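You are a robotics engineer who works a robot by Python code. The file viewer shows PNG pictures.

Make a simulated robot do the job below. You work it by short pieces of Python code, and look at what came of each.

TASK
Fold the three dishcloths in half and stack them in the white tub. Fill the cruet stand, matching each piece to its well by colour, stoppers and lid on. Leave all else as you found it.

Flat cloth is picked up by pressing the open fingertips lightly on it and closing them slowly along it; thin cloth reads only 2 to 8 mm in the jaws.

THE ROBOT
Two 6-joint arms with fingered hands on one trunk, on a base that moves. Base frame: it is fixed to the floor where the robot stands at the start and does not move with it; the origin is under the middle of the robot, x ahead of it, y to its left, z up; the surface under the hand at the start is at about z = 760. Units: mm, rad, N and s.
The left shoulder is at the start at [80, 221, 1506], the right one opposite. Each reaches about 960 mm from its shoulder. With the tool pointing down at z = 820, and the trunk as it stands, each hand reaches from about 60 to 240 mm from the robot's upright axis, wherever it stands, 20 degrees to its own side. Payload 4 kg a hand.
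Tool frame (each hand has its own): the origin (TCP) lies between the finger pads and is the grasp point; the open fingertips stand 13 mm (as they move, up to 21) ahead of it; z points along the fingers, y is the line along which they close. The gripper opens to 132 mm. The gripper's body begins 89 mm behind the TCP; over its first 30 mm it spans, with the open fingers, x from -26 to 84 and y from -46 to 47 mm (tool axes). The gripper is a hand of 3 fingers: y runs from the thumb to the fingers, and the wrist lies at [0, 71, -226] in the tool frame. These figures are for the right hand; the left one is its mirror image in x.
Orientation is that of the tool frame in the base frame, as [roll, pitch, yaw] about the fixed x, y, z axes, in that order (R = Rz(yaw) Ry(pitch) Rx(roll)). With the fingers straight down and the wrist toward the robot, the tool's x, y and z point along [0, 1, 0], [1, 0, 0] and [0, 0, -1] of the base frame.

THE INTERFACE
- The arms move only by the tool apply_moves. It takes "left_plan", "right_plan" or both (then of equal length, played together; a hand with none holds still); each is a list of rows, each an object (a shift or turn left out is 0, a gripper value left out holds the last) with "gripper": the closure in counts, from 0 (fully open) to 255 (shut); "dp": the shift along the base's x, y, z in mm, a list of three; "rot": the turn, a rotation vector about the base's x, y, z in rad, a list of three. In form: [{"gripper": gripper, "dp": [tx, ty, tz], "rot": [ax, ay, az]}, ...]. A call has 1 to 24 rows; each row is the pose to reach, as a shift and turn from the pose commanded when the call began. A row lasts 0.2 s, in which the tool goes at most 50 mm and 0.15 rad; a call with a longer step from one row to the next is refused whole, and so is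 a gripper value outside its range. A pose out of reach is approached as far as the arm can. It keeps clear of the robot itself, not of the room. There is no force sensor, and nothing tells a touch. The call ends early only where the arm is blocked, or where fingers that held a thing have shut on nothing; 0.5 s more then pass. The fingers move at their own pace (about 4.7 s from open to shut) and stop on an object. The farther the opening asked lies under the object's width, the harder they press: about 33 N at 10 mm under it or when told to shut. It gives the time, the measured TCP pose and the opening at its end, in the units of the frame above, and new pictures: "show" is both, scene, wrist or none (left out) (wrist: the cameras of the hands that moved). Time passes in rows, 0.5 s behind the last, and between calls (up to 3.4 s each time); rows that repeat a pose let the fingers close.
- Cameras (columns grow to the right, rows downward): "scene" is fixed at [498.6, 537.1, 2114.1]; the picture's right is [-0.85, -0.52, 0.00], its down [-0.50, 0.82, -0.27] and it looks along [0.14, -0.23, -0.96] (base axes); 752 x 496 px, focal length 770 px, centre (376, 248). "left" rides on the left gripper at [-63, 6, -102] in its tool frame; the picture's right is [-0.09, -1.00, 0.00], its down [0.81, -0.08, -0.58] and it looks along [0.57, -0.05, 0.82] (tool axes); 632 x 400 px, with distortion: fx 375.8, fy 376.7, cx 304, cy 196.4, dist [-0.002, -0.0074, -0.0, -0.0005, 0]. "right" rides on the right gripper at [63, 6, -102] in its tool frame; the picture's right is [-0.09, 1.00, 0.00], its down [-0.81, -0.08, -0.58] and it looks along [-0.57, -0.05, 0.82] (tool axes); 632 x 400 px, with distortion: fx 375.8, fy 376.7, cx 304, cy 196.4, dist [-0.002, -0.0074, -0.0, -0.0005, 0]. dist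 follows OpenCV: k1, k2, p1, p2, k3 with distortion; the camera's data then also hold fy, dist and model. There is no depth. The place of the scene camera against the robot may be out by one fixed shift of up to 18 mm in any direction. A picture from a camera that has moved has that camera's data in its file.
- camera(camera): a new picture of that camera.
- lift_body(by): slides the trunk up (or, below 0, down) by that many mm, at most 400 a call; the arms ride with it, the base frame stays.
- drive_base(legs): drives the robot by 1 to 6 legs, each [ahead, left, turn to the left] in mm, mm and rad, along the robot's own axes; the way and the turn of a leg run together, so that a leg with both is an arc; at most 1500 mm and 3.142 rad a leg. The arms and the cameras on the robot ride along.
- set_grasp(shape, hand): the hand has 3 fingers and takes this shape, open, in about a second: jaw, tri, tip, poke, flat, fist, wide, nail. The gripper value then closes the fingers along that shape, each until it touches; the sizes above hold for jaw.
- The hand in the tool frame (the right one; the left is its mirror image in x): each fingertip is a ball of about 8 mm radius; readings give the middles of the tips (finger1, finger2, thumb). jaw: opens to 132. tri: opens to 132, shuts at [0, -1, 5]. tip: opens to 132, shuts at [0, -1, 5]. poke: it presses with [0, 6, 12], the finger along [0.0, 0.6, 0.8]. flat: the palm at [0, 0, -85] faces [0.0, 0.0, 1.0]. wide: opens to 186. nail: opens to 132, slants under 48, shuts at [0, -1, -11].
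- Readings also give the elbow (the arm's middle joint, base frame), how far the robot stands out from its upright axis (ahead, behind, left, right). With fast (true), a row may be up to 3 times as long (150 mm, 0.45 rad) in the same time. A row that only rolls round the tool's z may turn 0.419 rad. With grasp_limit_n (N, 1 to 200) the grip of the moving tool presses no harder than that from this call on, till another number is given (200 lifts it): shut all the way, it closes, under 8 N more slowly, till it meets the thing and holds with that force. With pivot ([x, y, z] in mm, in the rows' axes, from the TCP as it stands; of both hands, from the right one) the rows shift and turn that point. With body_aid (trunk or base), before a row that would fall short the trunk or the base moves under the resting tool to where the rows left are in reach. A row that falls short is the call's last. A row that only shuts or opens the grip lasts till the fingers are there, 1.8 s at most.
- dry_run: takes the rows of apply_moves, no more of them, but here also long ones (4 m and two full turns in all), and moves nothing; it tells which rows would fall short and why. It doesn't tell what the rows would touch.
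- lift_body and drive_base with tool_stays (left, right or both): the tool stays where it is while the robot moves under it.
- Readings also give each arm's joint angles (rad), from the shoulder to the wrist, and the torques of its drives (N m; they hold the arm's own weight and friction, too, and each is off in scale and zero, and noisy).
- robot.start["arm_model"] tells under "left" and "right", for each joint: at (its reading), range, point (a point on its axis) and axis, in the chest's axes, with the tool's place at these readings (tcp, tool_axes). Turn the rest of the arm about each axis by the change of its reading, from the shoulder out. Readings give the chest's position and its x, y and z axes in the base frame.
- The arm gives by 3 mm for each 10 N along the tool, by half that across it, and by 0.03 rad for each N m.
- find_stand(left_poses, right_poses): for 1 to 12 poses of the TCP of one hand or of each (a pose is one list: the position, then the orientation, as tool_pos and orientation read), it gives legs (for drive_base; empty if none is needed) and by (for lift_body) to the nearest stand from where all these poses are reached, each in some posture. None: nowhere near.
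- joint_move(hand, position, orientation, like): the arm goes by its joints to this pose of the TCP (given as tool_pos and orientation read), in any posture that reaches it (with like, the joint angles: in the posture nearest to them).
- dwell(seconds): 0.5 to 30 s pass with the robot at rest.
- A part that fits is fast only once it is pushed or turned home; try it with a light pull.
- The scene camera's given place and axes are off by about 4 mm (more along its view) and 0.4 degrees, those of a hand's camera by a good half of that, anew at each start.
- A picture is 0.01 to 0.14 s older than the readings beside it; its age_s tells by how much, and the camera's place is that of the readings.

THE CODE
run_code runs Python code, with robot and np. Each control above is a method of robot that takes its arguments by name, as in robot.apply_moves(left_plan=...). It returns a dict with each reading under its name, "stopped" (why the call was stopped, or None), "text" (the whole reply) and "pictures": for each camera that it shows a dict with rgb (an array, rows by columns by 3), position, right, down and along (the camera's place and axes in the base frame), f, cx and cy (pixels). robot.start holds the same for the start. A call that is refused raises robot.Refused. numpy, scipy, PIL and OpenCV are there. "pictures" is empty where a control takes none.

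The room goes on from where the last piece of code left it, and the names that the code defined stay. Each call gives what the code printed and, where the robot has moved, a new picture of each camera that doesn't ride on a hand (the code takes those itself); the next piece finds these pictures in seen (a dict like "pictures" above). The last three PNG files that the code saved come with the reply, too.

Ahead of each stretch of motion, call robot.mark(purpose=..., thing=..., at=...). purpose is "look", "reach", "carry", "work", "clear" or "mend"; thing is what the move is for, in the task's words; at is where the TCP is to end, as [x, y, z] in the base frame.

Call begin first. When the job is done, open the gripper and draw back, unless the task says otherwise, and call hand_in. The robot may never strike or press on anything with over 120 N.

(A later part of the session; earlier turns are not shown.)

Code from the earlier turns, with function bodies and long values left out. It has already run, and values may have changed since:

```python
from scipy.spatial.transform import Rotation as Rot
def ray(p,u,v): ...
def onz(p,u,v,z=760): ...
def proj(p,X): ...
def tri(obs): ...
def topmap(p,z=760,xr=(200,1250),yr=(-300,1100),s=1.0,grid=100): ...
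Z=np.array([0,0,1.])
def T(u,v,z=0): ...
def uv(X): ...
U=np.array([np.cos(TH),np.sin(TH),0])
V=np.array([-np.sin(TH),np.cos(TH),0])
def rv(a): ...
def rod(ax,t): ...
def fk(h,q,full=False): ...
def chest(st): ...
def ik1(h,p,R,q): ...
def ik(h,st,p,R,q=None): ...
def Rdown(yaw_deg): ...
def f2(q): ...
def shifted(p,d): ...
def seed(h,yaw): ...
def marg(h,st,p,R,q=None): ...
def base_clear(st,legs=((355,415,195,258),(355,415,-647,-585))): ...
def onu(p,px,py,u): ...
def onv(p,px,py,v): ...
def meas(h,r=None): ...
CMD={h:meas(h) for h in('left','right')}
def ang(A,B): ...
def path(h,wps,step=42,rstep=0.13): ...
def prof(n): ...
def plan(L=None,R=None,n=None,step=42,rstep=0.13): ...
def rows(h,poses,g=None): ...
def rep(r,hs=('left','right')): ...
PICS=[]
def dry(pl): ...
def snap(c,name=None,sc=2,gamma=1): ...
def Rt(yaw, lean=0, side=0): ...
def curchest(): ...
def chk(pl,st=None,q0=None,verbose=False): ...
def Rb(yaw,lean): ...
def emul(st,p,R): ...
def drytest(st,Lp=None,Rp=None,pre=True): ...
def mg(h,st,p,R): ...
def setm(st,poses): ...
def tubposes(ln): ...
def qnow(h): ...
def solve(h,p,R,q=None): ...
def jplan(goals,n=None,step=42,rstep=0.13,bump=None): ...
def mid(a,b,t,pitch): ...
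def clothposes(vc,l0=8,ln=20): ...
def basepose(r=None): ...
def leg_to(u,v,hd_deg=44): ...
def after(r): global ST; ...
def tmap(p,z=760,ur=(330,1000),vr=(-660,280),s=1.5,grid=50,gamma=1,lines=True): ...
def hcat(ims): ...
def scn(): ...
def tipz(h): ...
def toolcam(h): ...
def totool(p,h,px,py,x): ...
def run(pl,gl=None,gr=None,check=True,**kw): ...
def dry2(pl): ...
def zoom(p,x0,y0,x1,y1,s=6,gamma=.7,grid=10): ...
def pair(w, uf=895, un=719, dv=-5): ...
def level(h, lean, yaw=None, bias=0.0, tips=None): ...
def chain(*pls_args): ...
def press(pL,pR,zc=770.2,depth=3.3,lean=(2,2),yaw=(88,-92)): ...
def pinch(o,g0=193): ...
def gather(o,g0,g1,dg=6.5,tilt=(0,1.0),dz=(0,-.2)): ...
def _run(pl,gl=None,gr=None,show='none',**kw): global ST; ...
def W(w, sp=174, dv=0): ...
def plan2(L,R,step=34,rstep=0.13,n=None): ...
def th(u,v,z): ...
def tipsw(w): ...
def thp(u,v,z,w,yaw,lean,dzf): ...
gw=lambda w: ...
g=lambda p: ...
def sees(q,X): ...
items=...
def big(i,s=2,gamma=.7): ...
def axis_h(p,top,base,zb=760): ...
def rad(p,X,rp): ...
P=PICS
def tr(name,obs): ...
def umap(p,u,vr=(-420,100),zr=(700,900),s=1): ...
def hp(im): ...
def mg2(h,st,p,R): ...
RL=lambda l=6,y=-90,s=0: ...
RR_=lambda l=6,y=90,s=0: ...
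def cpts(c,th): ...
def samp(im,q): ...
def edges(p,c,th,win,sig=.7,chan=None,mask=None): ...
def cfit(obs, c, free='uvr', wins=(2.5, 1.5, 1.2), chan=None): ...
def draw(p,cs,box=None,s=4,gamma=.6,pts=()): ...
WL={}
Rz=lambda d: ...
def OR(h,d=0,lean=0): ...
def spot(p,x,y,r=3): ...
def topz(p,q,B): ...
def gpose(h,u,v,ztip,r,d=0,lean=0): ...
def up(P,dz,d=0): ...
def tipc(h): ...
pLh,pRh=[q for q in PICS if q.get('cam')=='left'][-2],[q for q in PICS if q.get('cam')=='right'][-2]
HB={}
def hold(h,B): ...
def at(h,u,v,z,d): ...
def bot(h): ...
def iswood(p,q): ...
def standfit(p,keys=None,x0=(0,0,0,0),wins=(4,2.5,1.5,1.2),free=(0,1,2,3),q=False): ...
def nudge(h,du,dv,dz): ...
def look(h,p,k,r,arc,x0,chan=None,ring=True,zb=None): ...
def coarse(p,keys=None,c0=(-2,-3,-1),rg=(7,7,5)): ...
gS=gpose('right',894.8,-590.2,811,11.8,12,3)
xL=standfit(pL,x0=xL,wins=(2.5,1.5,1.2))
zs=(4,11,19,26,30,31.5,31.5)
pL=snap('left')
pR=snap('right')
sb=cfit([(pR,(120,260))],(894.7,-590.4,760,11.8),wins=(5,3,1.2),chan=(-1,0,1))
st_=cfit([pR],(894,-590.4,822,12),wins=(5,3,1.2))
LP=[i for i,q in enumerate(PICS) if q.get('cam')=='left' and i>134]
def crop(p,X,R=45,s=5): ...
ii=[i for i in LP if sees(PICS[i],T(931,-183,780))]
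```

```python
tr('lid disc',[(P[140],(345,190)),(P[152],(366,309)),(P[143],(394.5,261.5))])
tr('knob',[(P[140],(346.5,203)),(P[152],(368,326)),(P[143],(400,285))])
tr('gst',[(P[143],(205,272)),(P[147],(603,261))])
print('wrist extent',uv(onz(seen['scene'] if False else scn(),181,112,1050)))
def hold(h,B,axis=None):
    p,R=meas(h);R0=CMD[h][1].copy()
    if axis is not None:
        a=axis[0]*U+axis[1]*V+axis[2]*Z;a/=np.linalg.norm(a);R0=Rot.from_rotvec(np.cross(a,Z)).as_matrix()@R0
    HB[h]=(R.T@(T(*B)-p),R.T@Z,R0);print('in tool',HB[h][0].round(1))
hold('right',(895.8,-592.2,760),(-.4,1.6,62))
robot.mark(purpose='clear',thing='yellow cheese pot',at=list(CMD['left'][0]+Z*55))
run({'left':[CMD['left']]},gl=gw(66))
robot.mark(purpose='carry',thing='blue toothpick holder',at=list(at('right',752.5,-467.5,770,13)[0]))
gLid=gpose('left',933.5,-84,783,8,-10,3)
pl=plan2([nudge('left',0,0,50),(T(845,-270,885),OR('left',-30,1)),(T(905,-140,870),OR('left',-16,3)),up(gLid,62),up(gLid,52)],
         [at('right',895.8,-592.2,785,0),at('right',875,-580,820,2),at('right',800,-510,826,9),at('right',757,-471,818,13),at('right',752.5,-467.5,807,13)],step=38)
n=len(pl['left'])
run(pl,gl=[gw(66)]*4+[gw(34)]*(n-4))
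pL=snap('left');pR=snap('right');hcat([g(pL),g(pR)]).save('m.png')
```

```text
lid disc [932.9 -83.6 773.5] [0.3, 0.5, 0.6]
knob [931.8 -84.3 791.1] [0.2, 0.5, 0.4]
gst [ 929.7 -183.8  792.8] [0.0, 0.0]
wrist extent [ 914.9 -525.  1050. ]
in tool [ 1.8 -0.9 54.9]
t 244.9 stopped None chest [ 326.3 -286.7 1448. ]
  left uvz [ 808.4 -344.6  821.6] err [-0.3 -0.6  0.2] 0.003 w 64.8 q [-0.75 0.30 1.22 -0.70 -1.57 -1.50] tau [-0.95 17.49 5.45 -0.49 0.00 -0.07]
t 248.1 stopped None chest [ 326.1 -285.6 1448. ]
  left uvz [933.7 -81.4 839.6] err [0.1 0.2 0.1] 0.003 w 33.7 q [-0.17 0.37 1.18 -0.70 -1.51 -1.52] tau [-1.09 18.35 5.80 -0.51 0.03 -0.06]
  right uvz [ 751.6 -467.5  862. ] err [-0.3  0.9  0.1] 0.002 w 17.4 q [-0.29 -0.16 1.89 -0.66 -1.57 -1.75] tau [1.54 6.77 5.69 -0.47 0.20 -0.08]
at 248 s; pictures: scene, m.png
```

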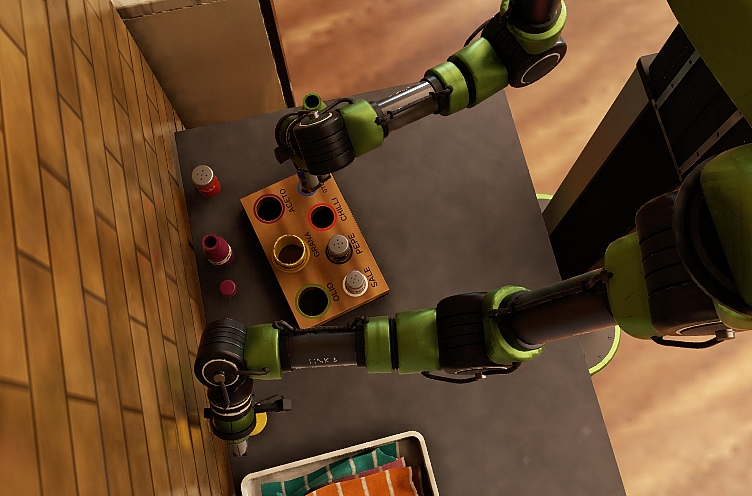

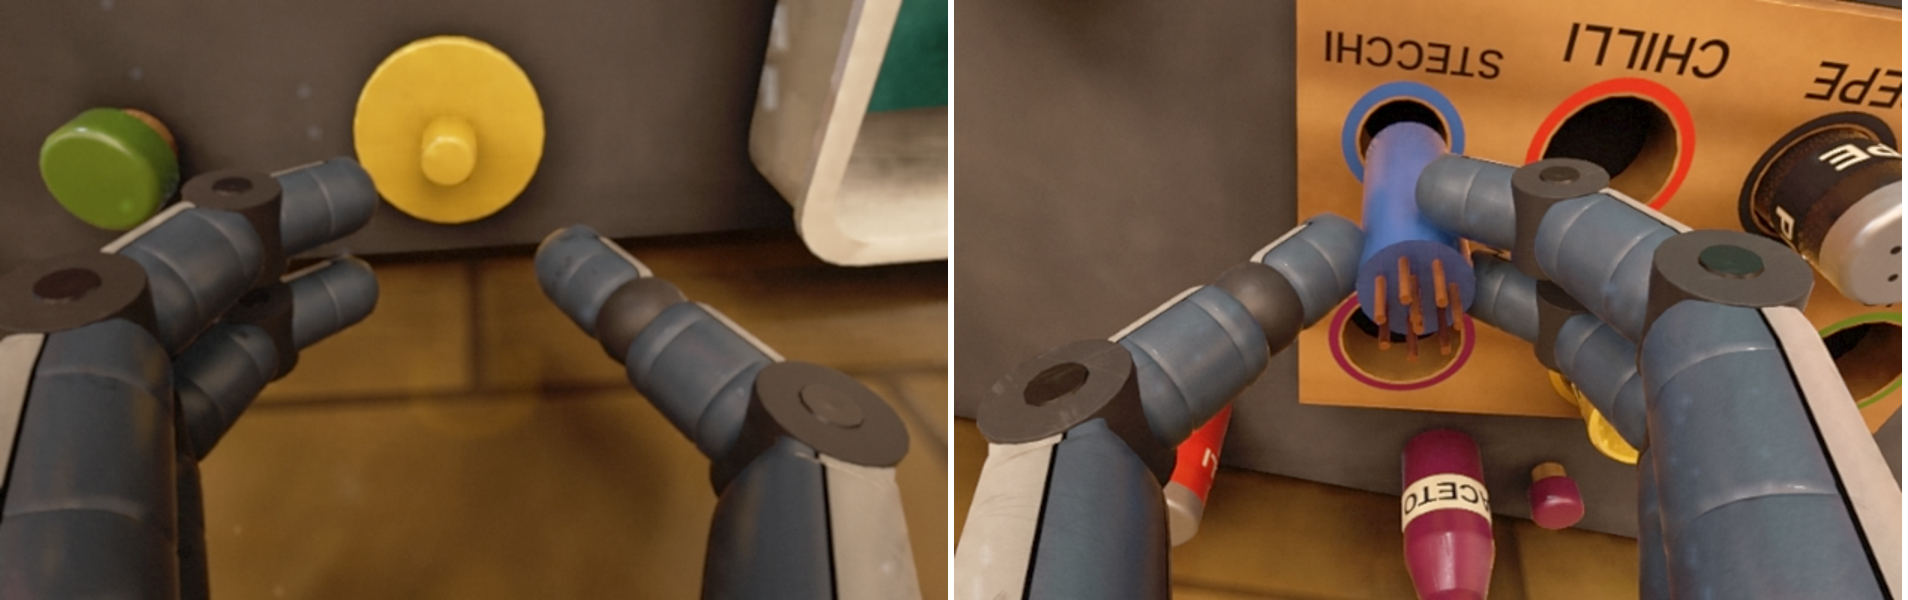

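```python
xR=standfit(pR,x0=coarse(pR),wins=(2.5,1.5,1.2))
x1=standfit(pR,['stec'],x0=xR,free=(0,1),wins=(2,1.2));w_=WL['stec'][0]+x1;B=bot('right')
b=cfit([(pR,(140,270))],(*B,12),wins=(3,2,1.2),chan=(0,0,1));print('well',w_.round(1),'piece',b[0].round(1),b[1:],'bot',B.round(1))
t_=cfit([(pR,(100,330))],(B[0],B[1],B[2]+62,12.2),wins=(4,2,1.2));print('top',t_[0].round(1),t_[1:])
ld=cfit([(pL,(-110,90)),(P[140],(-80,80)),(P[143],(-80,20))],(933,-84,773.5,29),free='uvzr',wins=(3,2,1.2),chan=(1,1,-1));print('lid',ld[0].round(1),ld[1:])
l2=cfit([(pL,(0,360))],(933,-84,772.5,29),wins=(3,2,1.2),chan=(1,1,-1));print('lid',l2[0].round(1),l2[1:])
k_=tr('knob',[(pL,(448/1.5,158/1.5)),(P[140],(346.5,203)),(P[152],(368,326)),(P[143],(400,285))])
hcat([draw(pR,[w_,b[0],t_[0]],s=5),draw(pL,[ld[0],(*k_,7.5),(*k_[:2],773.5,7.5)],s=5)]).save('a.png')
```

```text
stand [-4.2 -6.7 -2.2 -0.1] res 0.29 {'stec': 60, 'acet': 54, 'chil': 52, 'gran': 6, 'pepe': 41, 'olio': 20}
stand [-4.3 -6.6 -2.2 -0.1] res 0.18 {'stec': 60}
well [ 751.4 -468.1  798.8   18.5] piece [ 753.  -466.4  807.1   12.3] (0.13, 33) bot [ 752.3 -466.7  807.1]
top [ 752.8 -466.2  869.1   12.3] (0.22, 52)
lid [934.2 -83.6 774.3  28.9] (0.28, 112)
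lid [934.5 -83.6 772.5  29.4] (0.33, 84)
knob [932.6 -83.9 790.3] [0.6, 0.4, 0.6, 0.3]
at 248 s; pictures: a.png
```

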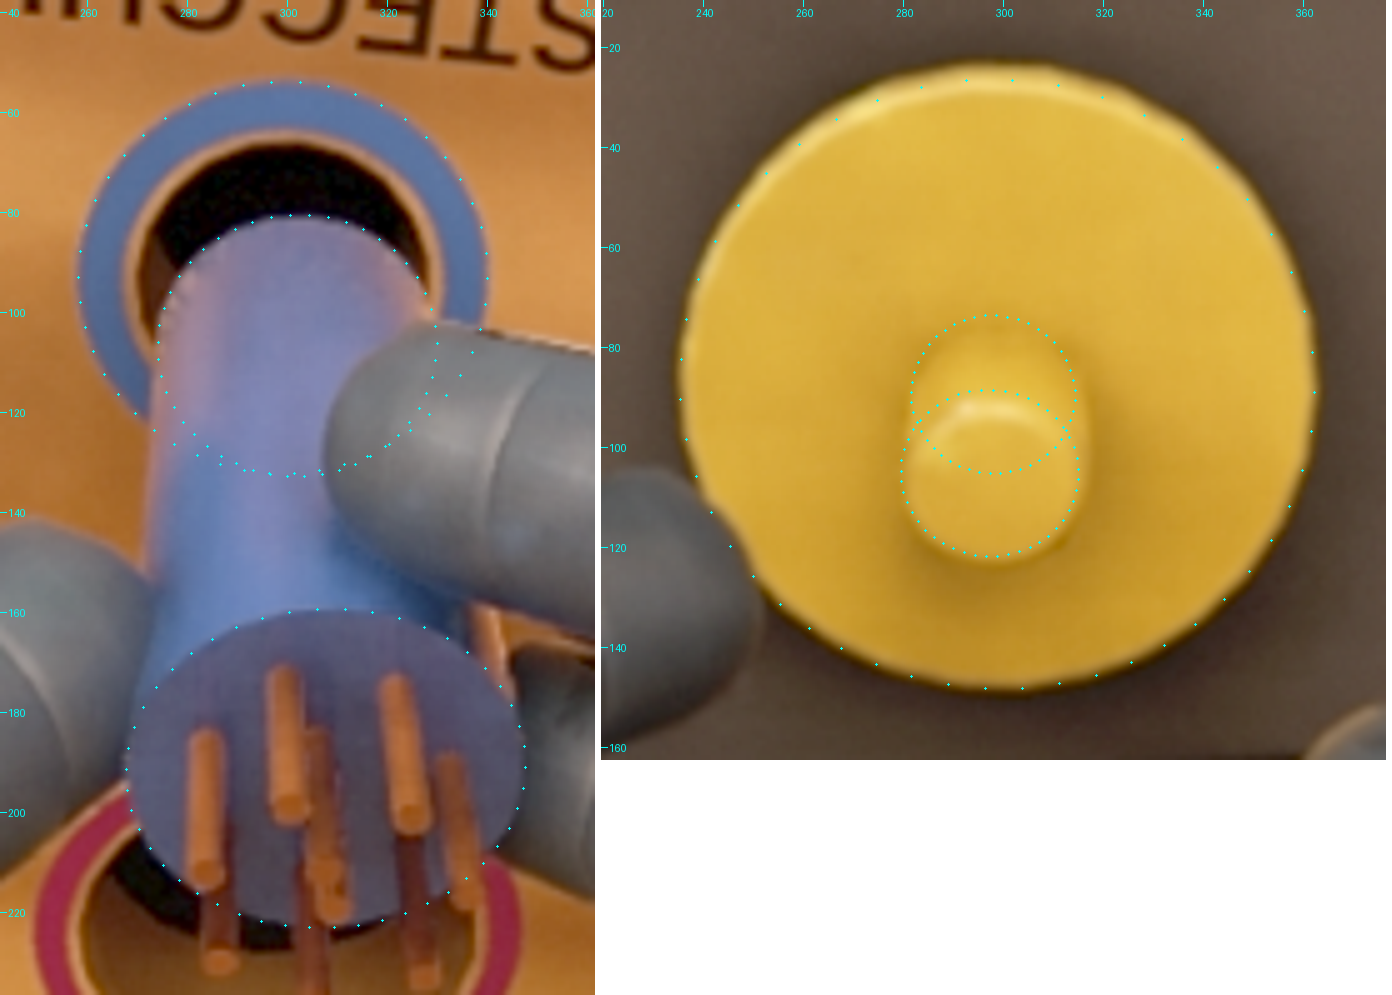

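```python
gLid=gpose('left',933.8,-84,783.6,7.7,-10,3)
run(plan2([up(gLid,22),gLid],[nudge('right',-1,-1.2,-4),nudge('right',-1.2,-1.6,-7)],step=24))
pL=snap('left');pR=snap('right');hcat([g(pL),zoom(pR,230,30,380,180,s=4)]).save('m.png')
print(bot('right'),tipz('left'))
```

```text
t 249.2 stopped None chest [ 326.2 -285.5 1448. ]
  left uvz [934.8 -81.1 788.3] err [0.8 0.4 0.2] 0.003 w 33.7 q [-0.17 0.41 0.96 -0.72 -1.37 -1.41] tau [-0.96 19.16 5.25 -0.53 0.08 -0.03]
  right uvz [ 751.1 -470.2  854.6] err [ 0.4 -0.2 -0.3] 0.002 w 17.4 q [-0.29 -0.16 1.87 -0.66 -1.55 -1.74] tau [1.54 5.69 5.49 -0.48 0.27 -0.06]
[ 751.8 -469.4  799.7] [[ 919.7 -103.1  783. ]
 [ 943.  -107.   783.5]
 [ 939.7  -56.2  783.9]]
at 249 s; pictures: scene, m.png
```

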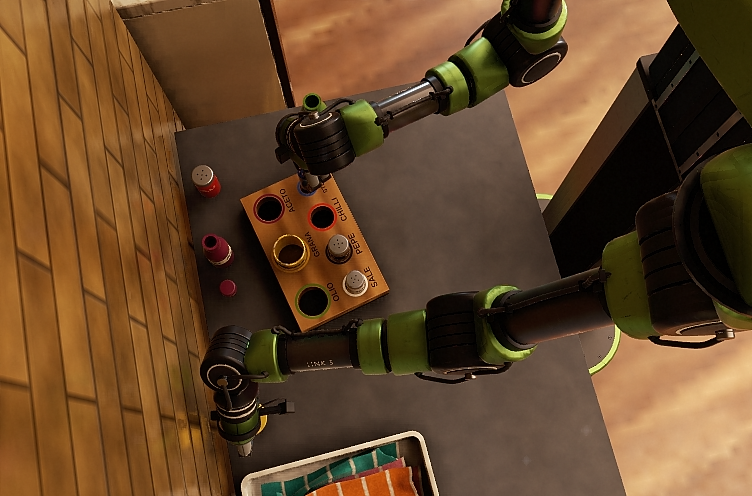

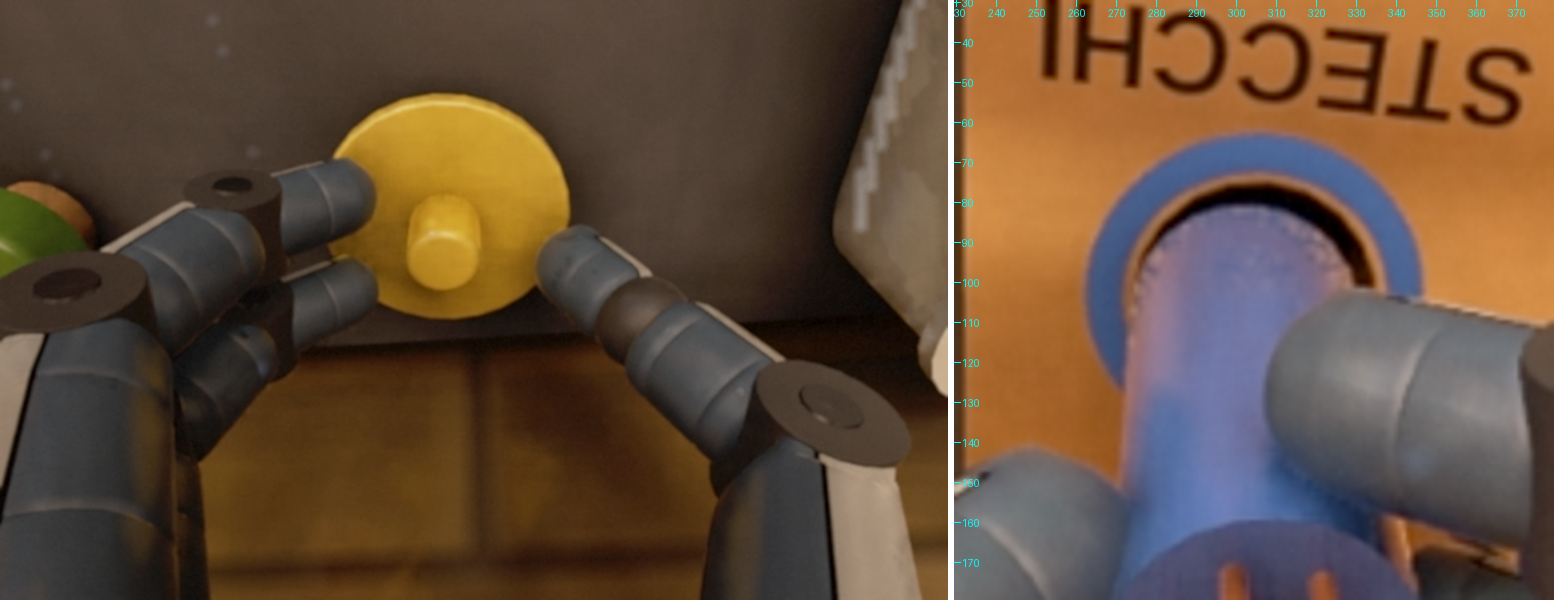

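```python
zs=(0,4,11,19,26,30,31.5)
run({'right':[nudge('right',-.7,.8,-z) for z in zs],'left':[gLid]*len(zs)},gl=255);print(bot('right'),tipc('left'),tipz('left'))
pL=snap('left');pR=snap('right');hcat([g(pL),g(pR)]).save('m.png')
```

```text
t 251.2 stopped None chest [ 326.1 -285.5 1448. ]
  right uvz [ 750.4 -468.7  824. ] err [0.5 0.5 0.6] 0.002 w 17.8 q [-0.29 -0.16 1.78 -0.66 -1.48 -1.68] tau [0.92 5.75 4.52 -0.43 -0.02 -0.13]
  left uvz [934.4 -81.1 788.2] err [0.4 0.4 0.1] 0.003 w 7.4 q [-0.17 0.41 0.96 -0.72 -1.37 -1.41] tau [-1.09 19.43 5.20 -0.51 0.05 -0.08]
[ 751.1 -467.9  769.1] [933.8 -84.4 784.    5.7] [[921.  -89.1 782.3]
 [944.6 -92.8 784.5]
 [936.7 -71.  785. ]]
at 251 s; pictures: scene, m.png
```

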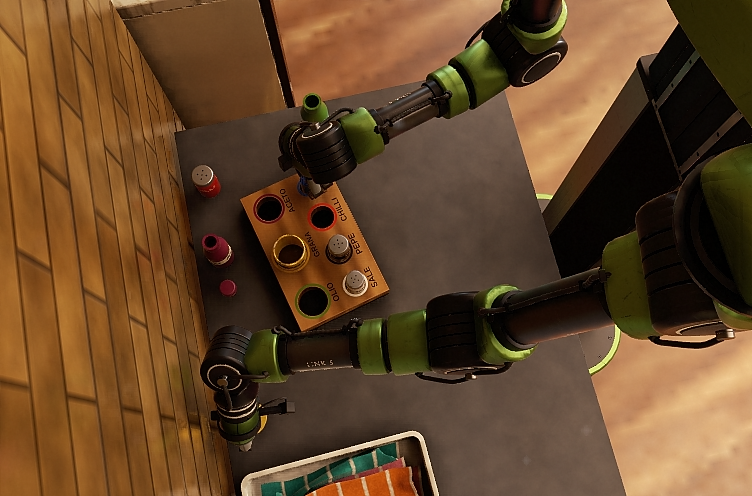

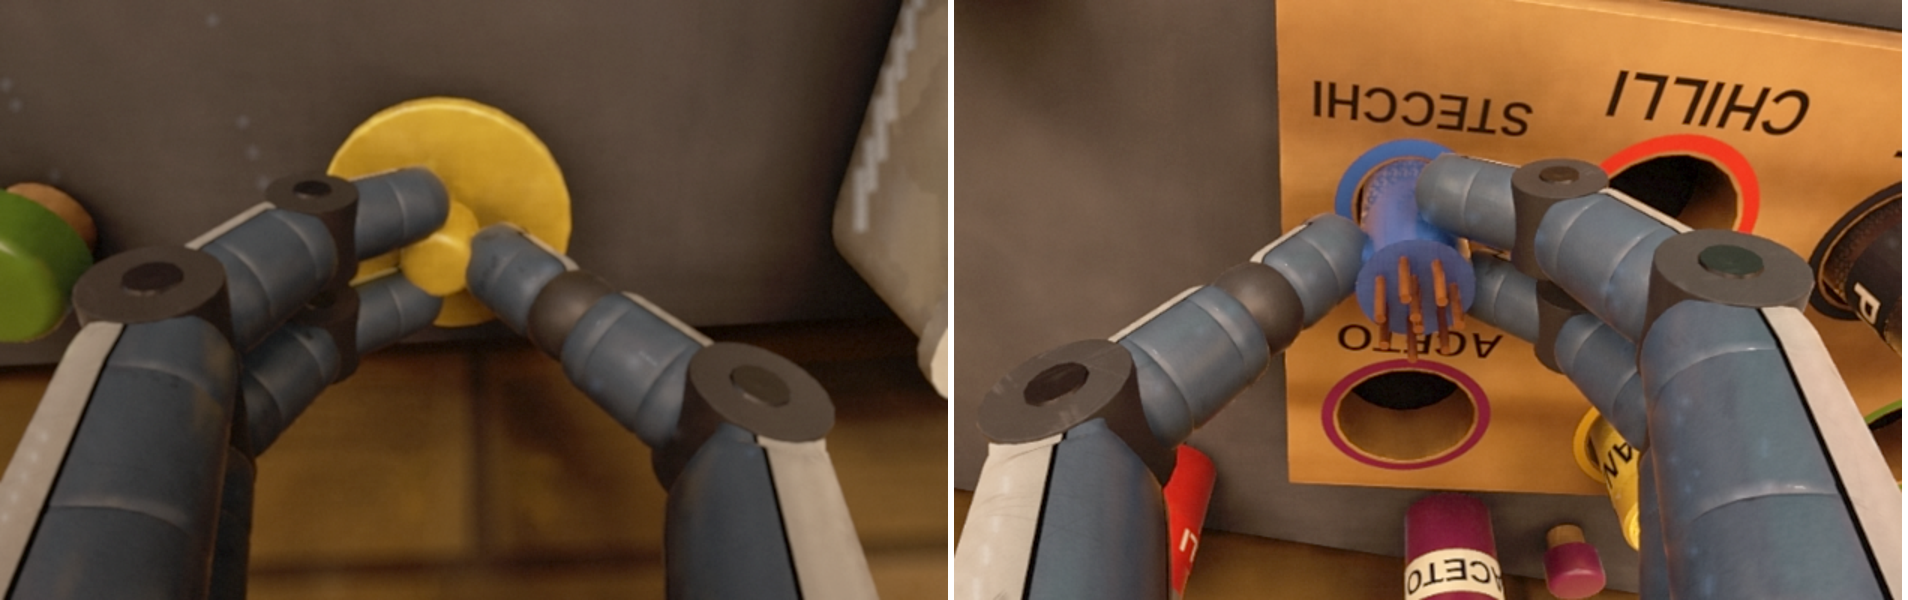

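```python
pLid0=pL
hold('left',(934.2,-83.7,760))
robot.mark(purpose='clear',thing='blue toothpick holder',at=list(CMD['right'][0]+Z*60))
run({'right':[CMD['right']]},gr=gw(38))
gC=gpose('right',932.5,-517,817,20,10,3)
robot.mark(purpose='reach',thing='red chilli shaker',at=list(gC[0]))
pl=plan2([at('left',932,-83,800,0),at('left',915,-65,842,-2),at('left',880,-15,852,-4),at('left',870,5,850,-5)],
         [nudge('right',0,0,56),(T(810,-488,893),OR('right',20,3)),up(gC,66),up(gC,54)],step=38)
n=len(pl['left'])
run(pl,gr=[gw(38)]*3+[gw(58)]*(n-3))
pL=snap('left');pR=snap('right');hcat([g(pL),g(pR)]).save('m.png')
cb=cfit([(pR,(120,260))],(932.5,-517,760,20),wins=(6,3,1.2),chan=(1,-1,0));print('base',cb[0].round(1),cb[1:])
q=proj(pR,T(cb[0][0],cb[0][1],829));q=spot(pR,*q,6);q=spot(pR,*q,4);tr('top',[(pR,q),(pRh,spot(pRh,356.4,278.2))])
```

```text
in tool [-1.3  2.7 28.2]
t 252.7 stopped None chest [ 326.1 -285.5 1448. ]
  right uvz [ 750.2 -468.7  823.5] err [0.2 0.6 0.1] 0.002 w 36.6 q [-0.29 -0.16 1.78 -0.66 -1.48 -1.68] tau [1.68 6.26 5.52 -0.45 0.14 -0.09]
t 255.1 stopped None chest [ 327.1 -285.2 1448. ]
  left uvz [871.    8.3 877.9] err [ 0.5  0.6 -0.3] 0.002 w 6.7 q [0.02 0.14 1.60 -0.65 -1.49 -1.86] tau [-1.18 14.33 5.55 -0.50 0.26 -0.01]
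  right uvz [ 933.4 -517.5  875.2] err [ 0.9  0.6 -0.3] 0.004 w 56.6 q [-0.11 0.35 1.32 -0.69 -1.56 -1.65] tau [1.17 16.90 5.79 -0.50 0.10 -0.09]
base [ 931.  -518.3  760.    19.9] (0.13, 34)
top [ 929.8 -517.9  832.2] [0.3, 0.3]
at 255 s; pictures: scene, m.png
```

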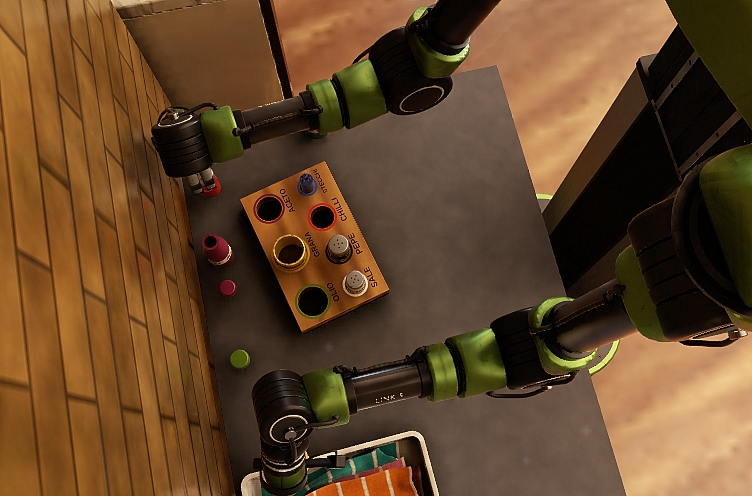

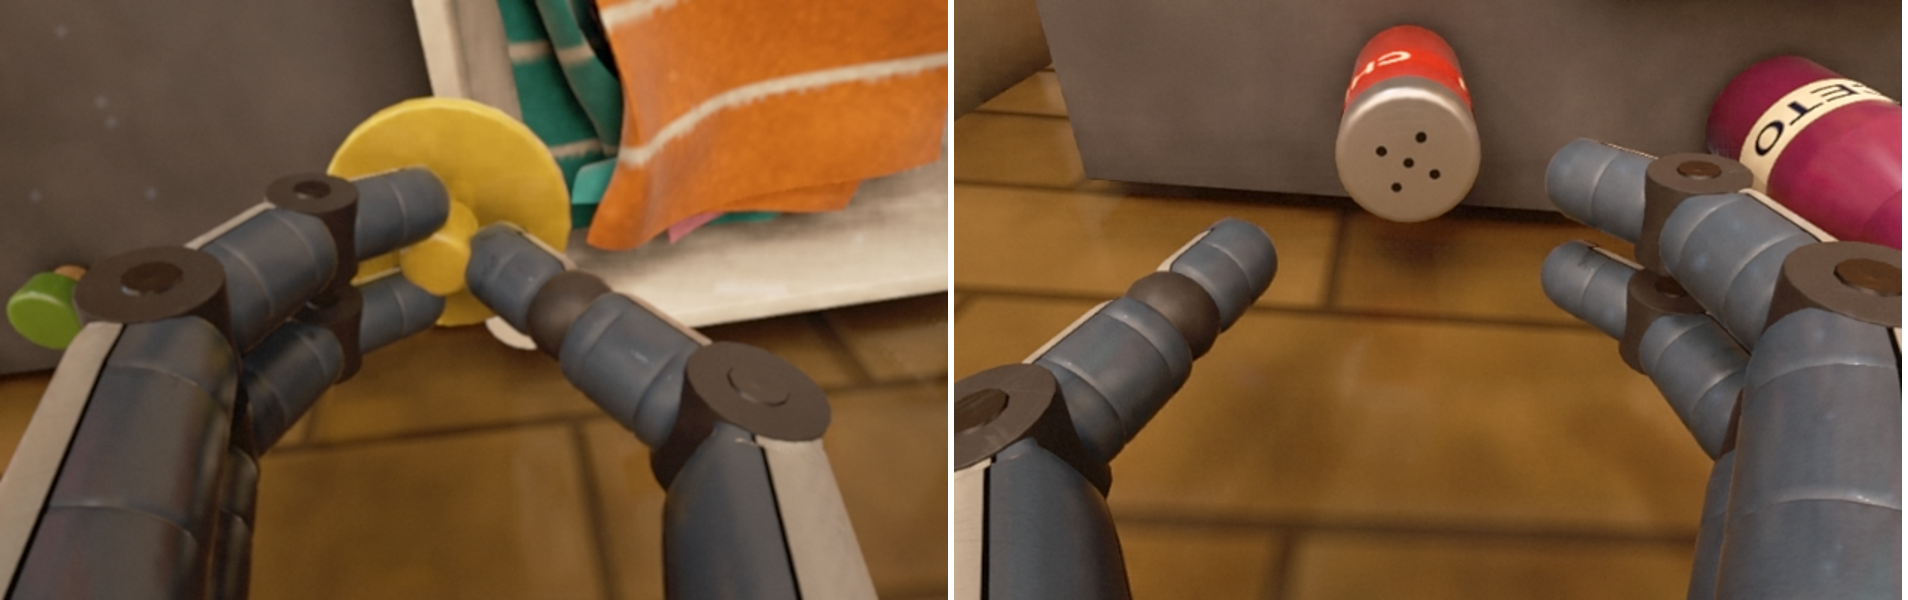

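```python
gC=gpose('right',931,-518,818.5,20,10,3)
run(plan(R=[up(gC,22),gC],step=26))
run({'right':[gC]},gr=255);pR=snap('right')
cb=cfit([(pR,(125,255))],(931,-518.3,760,20),wins=(5,3,1.2),chan=(1,-1,0));print('base',cb[0].round(1),cb[1:],tipc('right'))
q=proj(pR,T(930,-518,832.2));q=spot(pR,*q,9);qC=spot(pR,*q,5);tp=uv(onz(pR,*qC,832.2));print('top',tp)
draw(pR,[cb[0]],pts=[T(*tp)],box=(200,30,420,260),s=4).save('a.png')
```

```text
t 256.3 stopped None chest [ 326.6 -285.1 1448. ]
  right uvz [ 930.8 -518.1  822.7] err [-0.1  1.  -0.3] 0.004 w 56.6 q [-0.11 0.36 1.15 -0.70 -1.44 -1.54] tau [1.85 17.10 5.65 -0.52 0.19 -0.13]
t 258.3 stopped None chest [ 326.9 -285.2 1448. ]
  right uvz [ 930.9 -518.6  822.5] err [-0.   0.5 -0.5] 0.004 w 31.4 q [-0.11 0.36 1.15 -0.70 -1.44 -1.54] tau [1.12 17.68 5.63 -0.49 0.09 -0.13]
base [ 931.7 -518.3  760.    20.3] (0.2, 33) [ 933.4 -516.1  817.5   17.9]
top [ 929.9 -516.7  832.2]
at 258 s; pictures: scene, a.png
```

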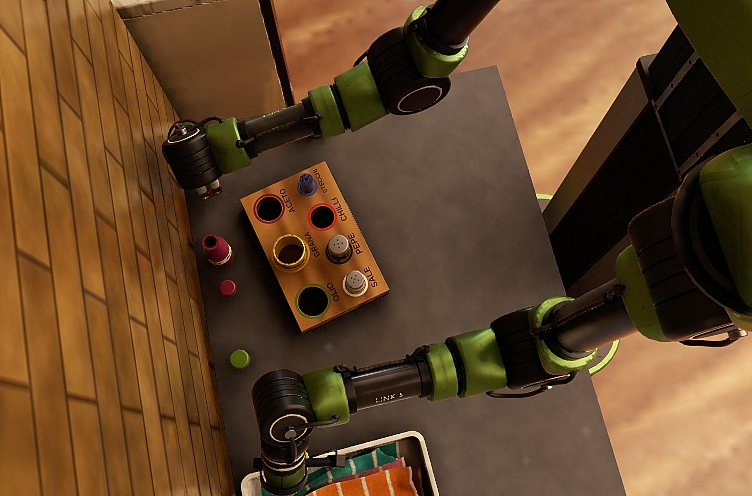

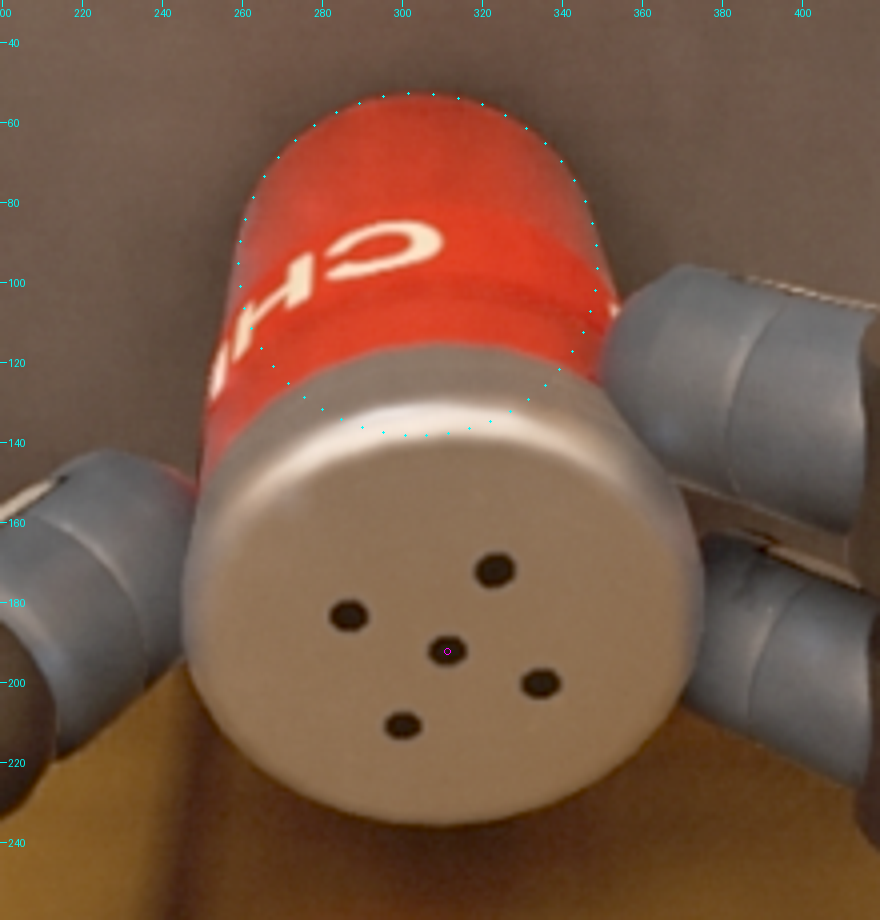

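```python
hold('right',(931.2,-518.2,760),(-.2,1.2,72))
robot.mark(purpose='carry',thing='red chilli shaker',at=list(at('right',736.8,-405.4,770,38)[0]))
run(plan(R=[at('right',930,-518,785,0),at('right',905,-500,822,4),at('right',830,-438,830,18),at('right',775,-410,828,31),at('right',740,-405.4,820,38),at('right',736.8,-405.4,807,38)],step=36))
pR=snap('right','r',gamma=.7)
def align(h,k,r,az,chan=None,H=None,half=65):
    p=pR if h=='right' else pL
    x=standfit(p,x0=coarse(p),wins=(2.5,1.5,1.2));x1=standfit(p,[k],x0=x,free=(0,1),wins=(2,1.2),q=True);w_=WL[k][0]+x1;B=bot(h)
    b=cfit([(p,(az-half,az+half))],(*B,r),wins=(3,2,1.2),chan=chan);print('well',w_.round(1),'piece',b[0].round(1),b[1:],'bot',B.round(1))
    draw(p,[w_,b[0]],s=6).save('a.png');return w_,b[0]
w_,b_=align('right','chil',20.2,228,chan=(1,0,0))
print('top',uv(onz(pR,*spot(pR,*qC,6),bot('right')[2]+72.2)))
```

```text
in tool [ 2.7  0.3 62.4]
t 260.9 stopped None chest [ 326. -285. 1448.]
  right uvz [ 737.6 -405.8  869.1] err [ 0.2  0.9 -0.4] 0.001 w 31.8 q [-0.46 -0.20 1.95 -0.61 -1.44 -1.94] tau [1.82 5.36 6.24 -0.48 0.31 -0.05]
stand [-3.1 -7.3 -2.  -0. ] res 0.26 {'stec': 19, 'acet': 53, 'chil': 53, 'gran': 22, 'olio': 65}
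well [ 737.6 -405.9  799.    26.4] piece [ 737.3 -404.   806.6   20.7] (0.13, 32) bot [ 737.  -404.5  806.6]
top [ 736.  -404.7  878.8]
at 261 s; pictures: scene, r.png, a.png
```

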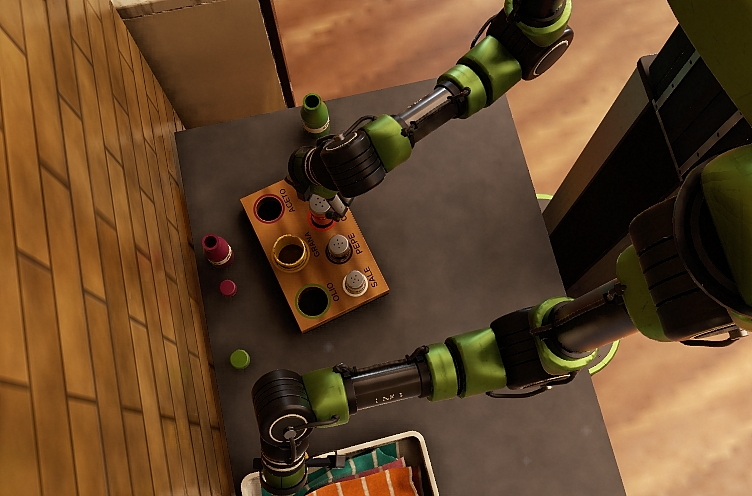

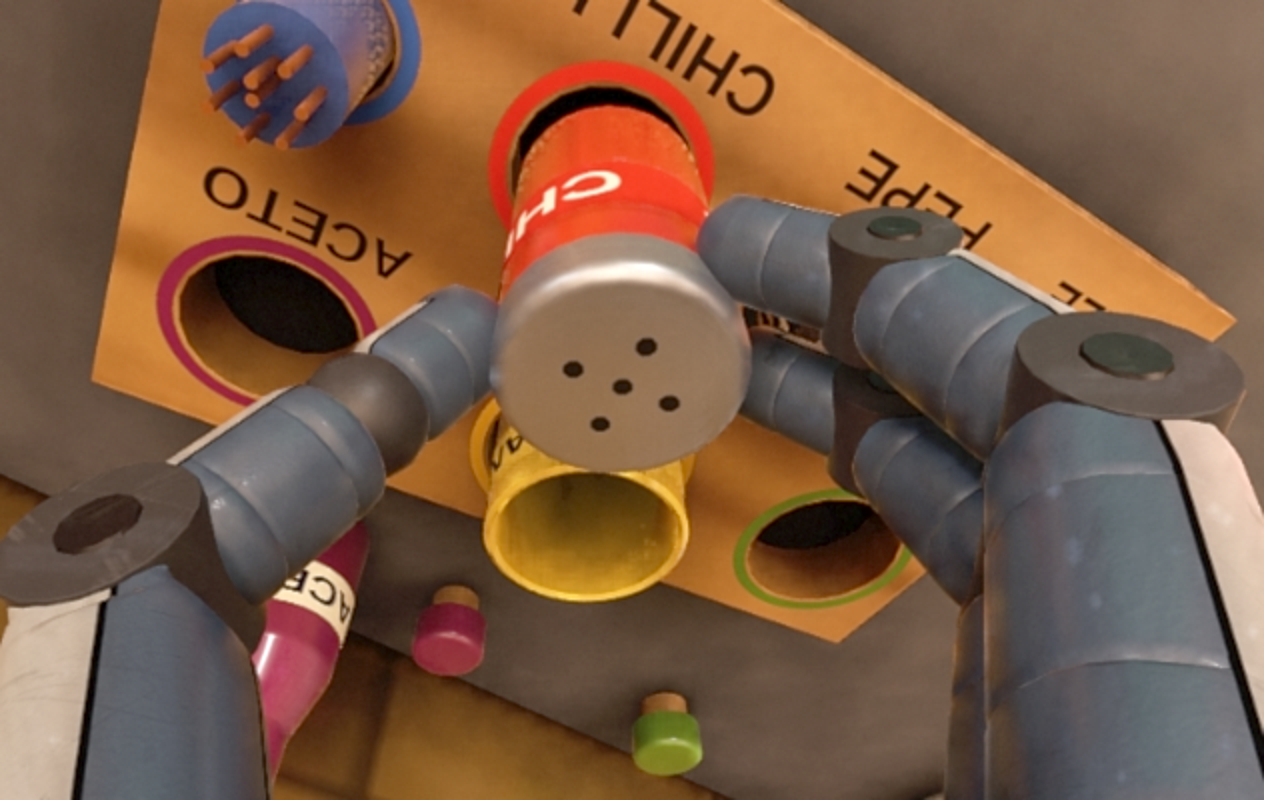

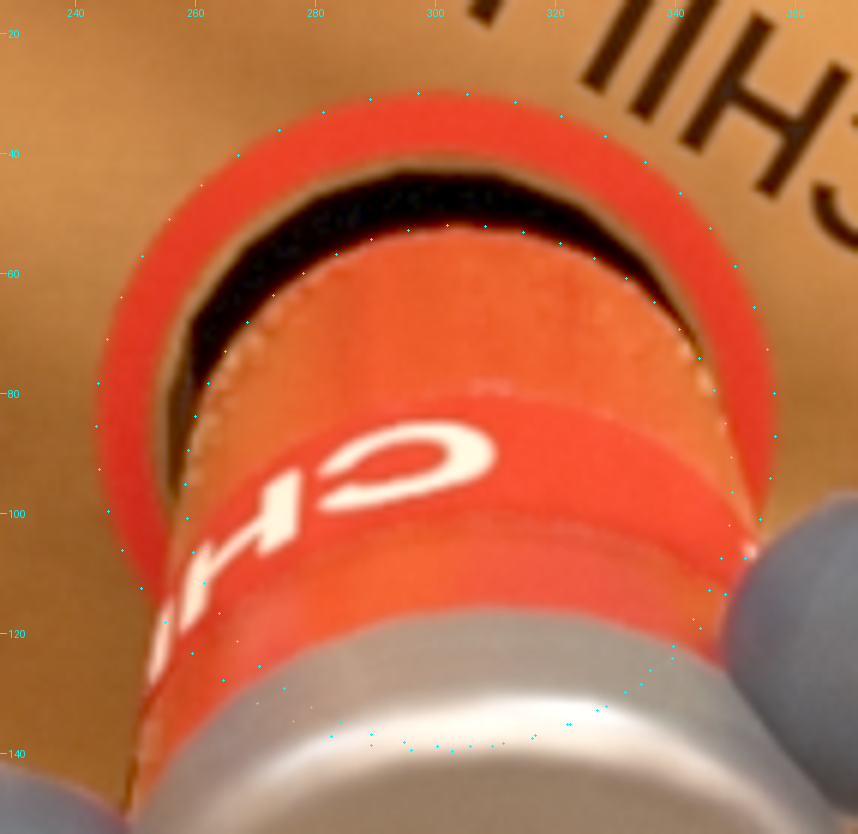

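```python
run({'right':[nudge('right',.6,-1.1,-4),nudge('right',.7,-1.3,-6.5)]})
pR=snap('right');zoom(pR,230,20,380,150,s=6).save('a.png');print(bot('right'))
```

```text
t 261.7 stopped None chest [ 325.6 -285.1 1448. ]
  right uvz [ 738.  -407.3  862.6] err [-0.1  0.7 -0.4] 0.004 w 31.8 q [-0.45 -0.20 1.93 -0.61 -1.42 -1.94] tau [0.78 6.77 5.77 -0.54 0.37 -0.02]
[ 737.4 -405.8  800.1]
at 262 s; pictures: scene, a.png
```

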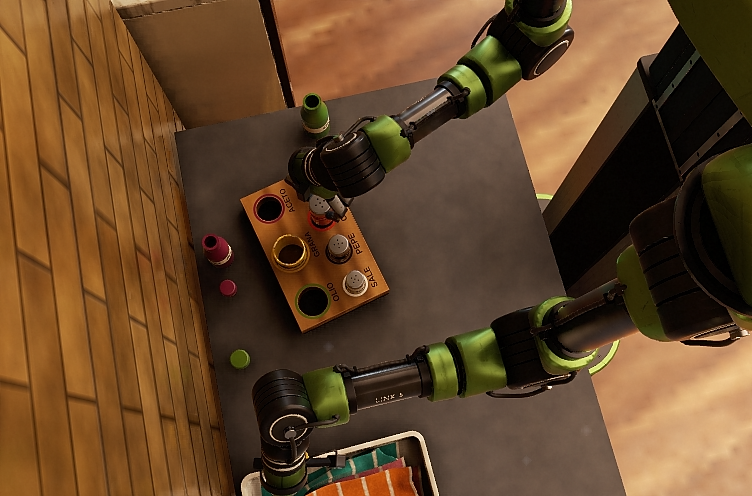

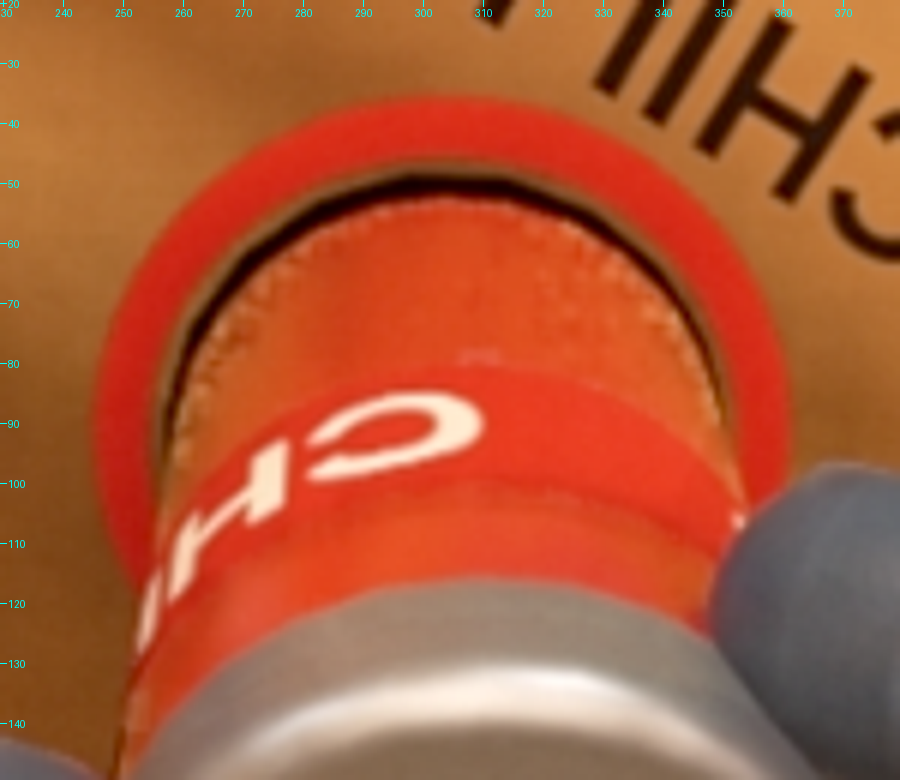

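```python
run({'right':[nudge('right',.1,-.1,-z) for z in(4,11,19,26,30,32)]});print(bot('right'))
assert bot('right')[2]<771.5
robot.mark(purpose='clear',thing='red chilli shaker',at=list(CMD['right'][0]+Z*50))
run({'right':[CMD['right']]},gr=gw(51))
gA=gpose('right',932.5,-384,842,14.5,10,3)
robot.mark(purpose='reach',thing='magenta vinegar bottle',at=list(gA[0]))
run(plan(R=[nudge('right',0,0,45),(T(810,-398,900),OR('right',32,3)),up(gA,60),up(gA,52)],step=38),gr=gw(49))
pR=snap('right','r',gamma=.7)
```

```text
t 263.3 stopped None chest [ 325.6 -285.1 1448. ]
  right uvz [ 738.4 -407.3  831.5] err [0.2 0.8 0.5] 0.005 w 32.6 q [-0.45 -0.20 1.84 -0.62 -1.35 -1.88] tau [0.89 5.11 5.46 -0.42 0.15 -0.15]
[ 738.  -405.8  769. ]
t 264.5 stopped None chest [ 325.5 -285.1 1448. ]
  right uvz [ 738.2 -407.2  831.4] err [0.  0.9 0.4] 0.004 w 50.7 q [-0.45 -0.20 1.84 -0.62 -1.35 -1.88] tau [1.25 5.58 5.83 -0.46 0.22 -0.11]
t 266.9 stopped None chest [ 326.5 -284.8 1448. ]
  right uvz [ 932.8 -384.6  898.3] err [ 0.3  0.8 -0.2] 0.003 w 49.6 q [-0.36 0.44 1.24 -0.71 -1.73 -1.47] tau [1.55 18.54 5.14 -0.47 0.15 -0.11]
at 267 s; pictures: scene, r.png
```

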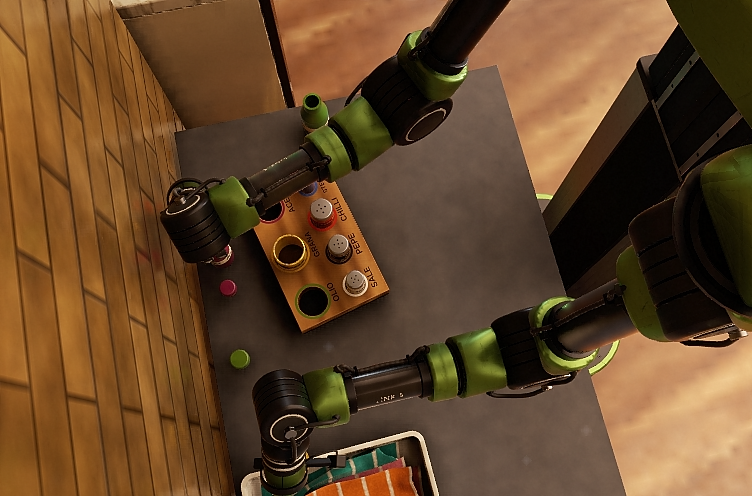

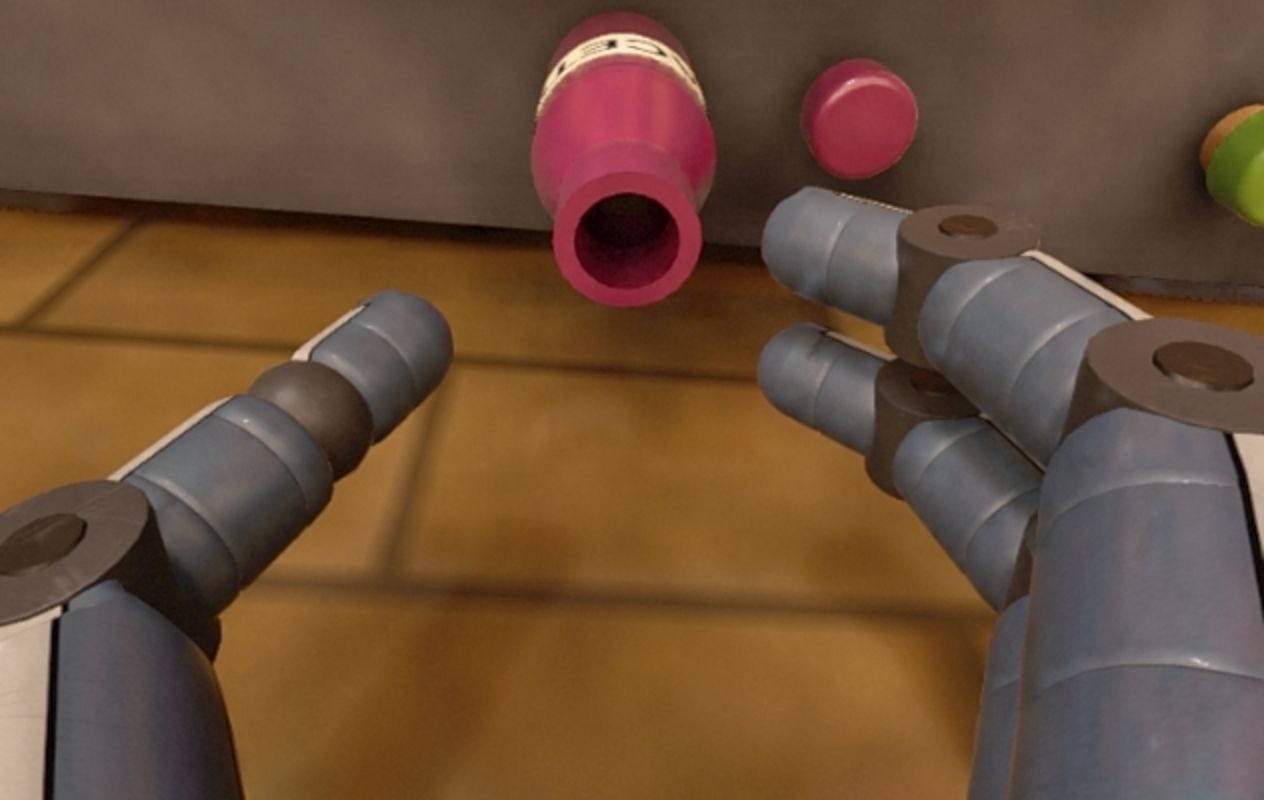

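```python
ab=cfit([(pR,(135,245))],(933,-383,760,21.5),wins=(6,3,1.2),chan=(1,-1,0));print('base',ab[0].round(1),ab[1:])
tp=topz(pR,(313.7,119.3),ab[0]);print(tp)
at_=cfit([(pR,(-90,110))],(*tp,14),wins=(5,3,1.2),chan=(0,-1,1));print('top',at_[0].round(1),at_[1:])
ai=cfit([pR],(*at_[0][:3],10),wins=(4,2,1.2),chan=(-1,0,0));print('mouth',ai[0].round(1),ai[1:])
c=at_[0];pA=P[158];pAh=pR
hcat([draw(pR,[ab[0],at_[0],ai[0]],s=5),draw(pA,[(c[0]+2.5,c[1]+3,z,r_) for z,r_ in((760,21.5),(c[2]-20,14),(c[2]-2,14))],s=4)]).save('a.png')
```

```text
base [ 932.  -381.4  760.    22.1] (0.13, 28)
[ 931.9 -380.9  859.4]
top [ 932.5 -381.   859.4   15.2] (0.19, 49)
mouth [ 932.8 -381.1  859.4   10.6] (0.18, 90)
at 267 s; pictures: a.png
```

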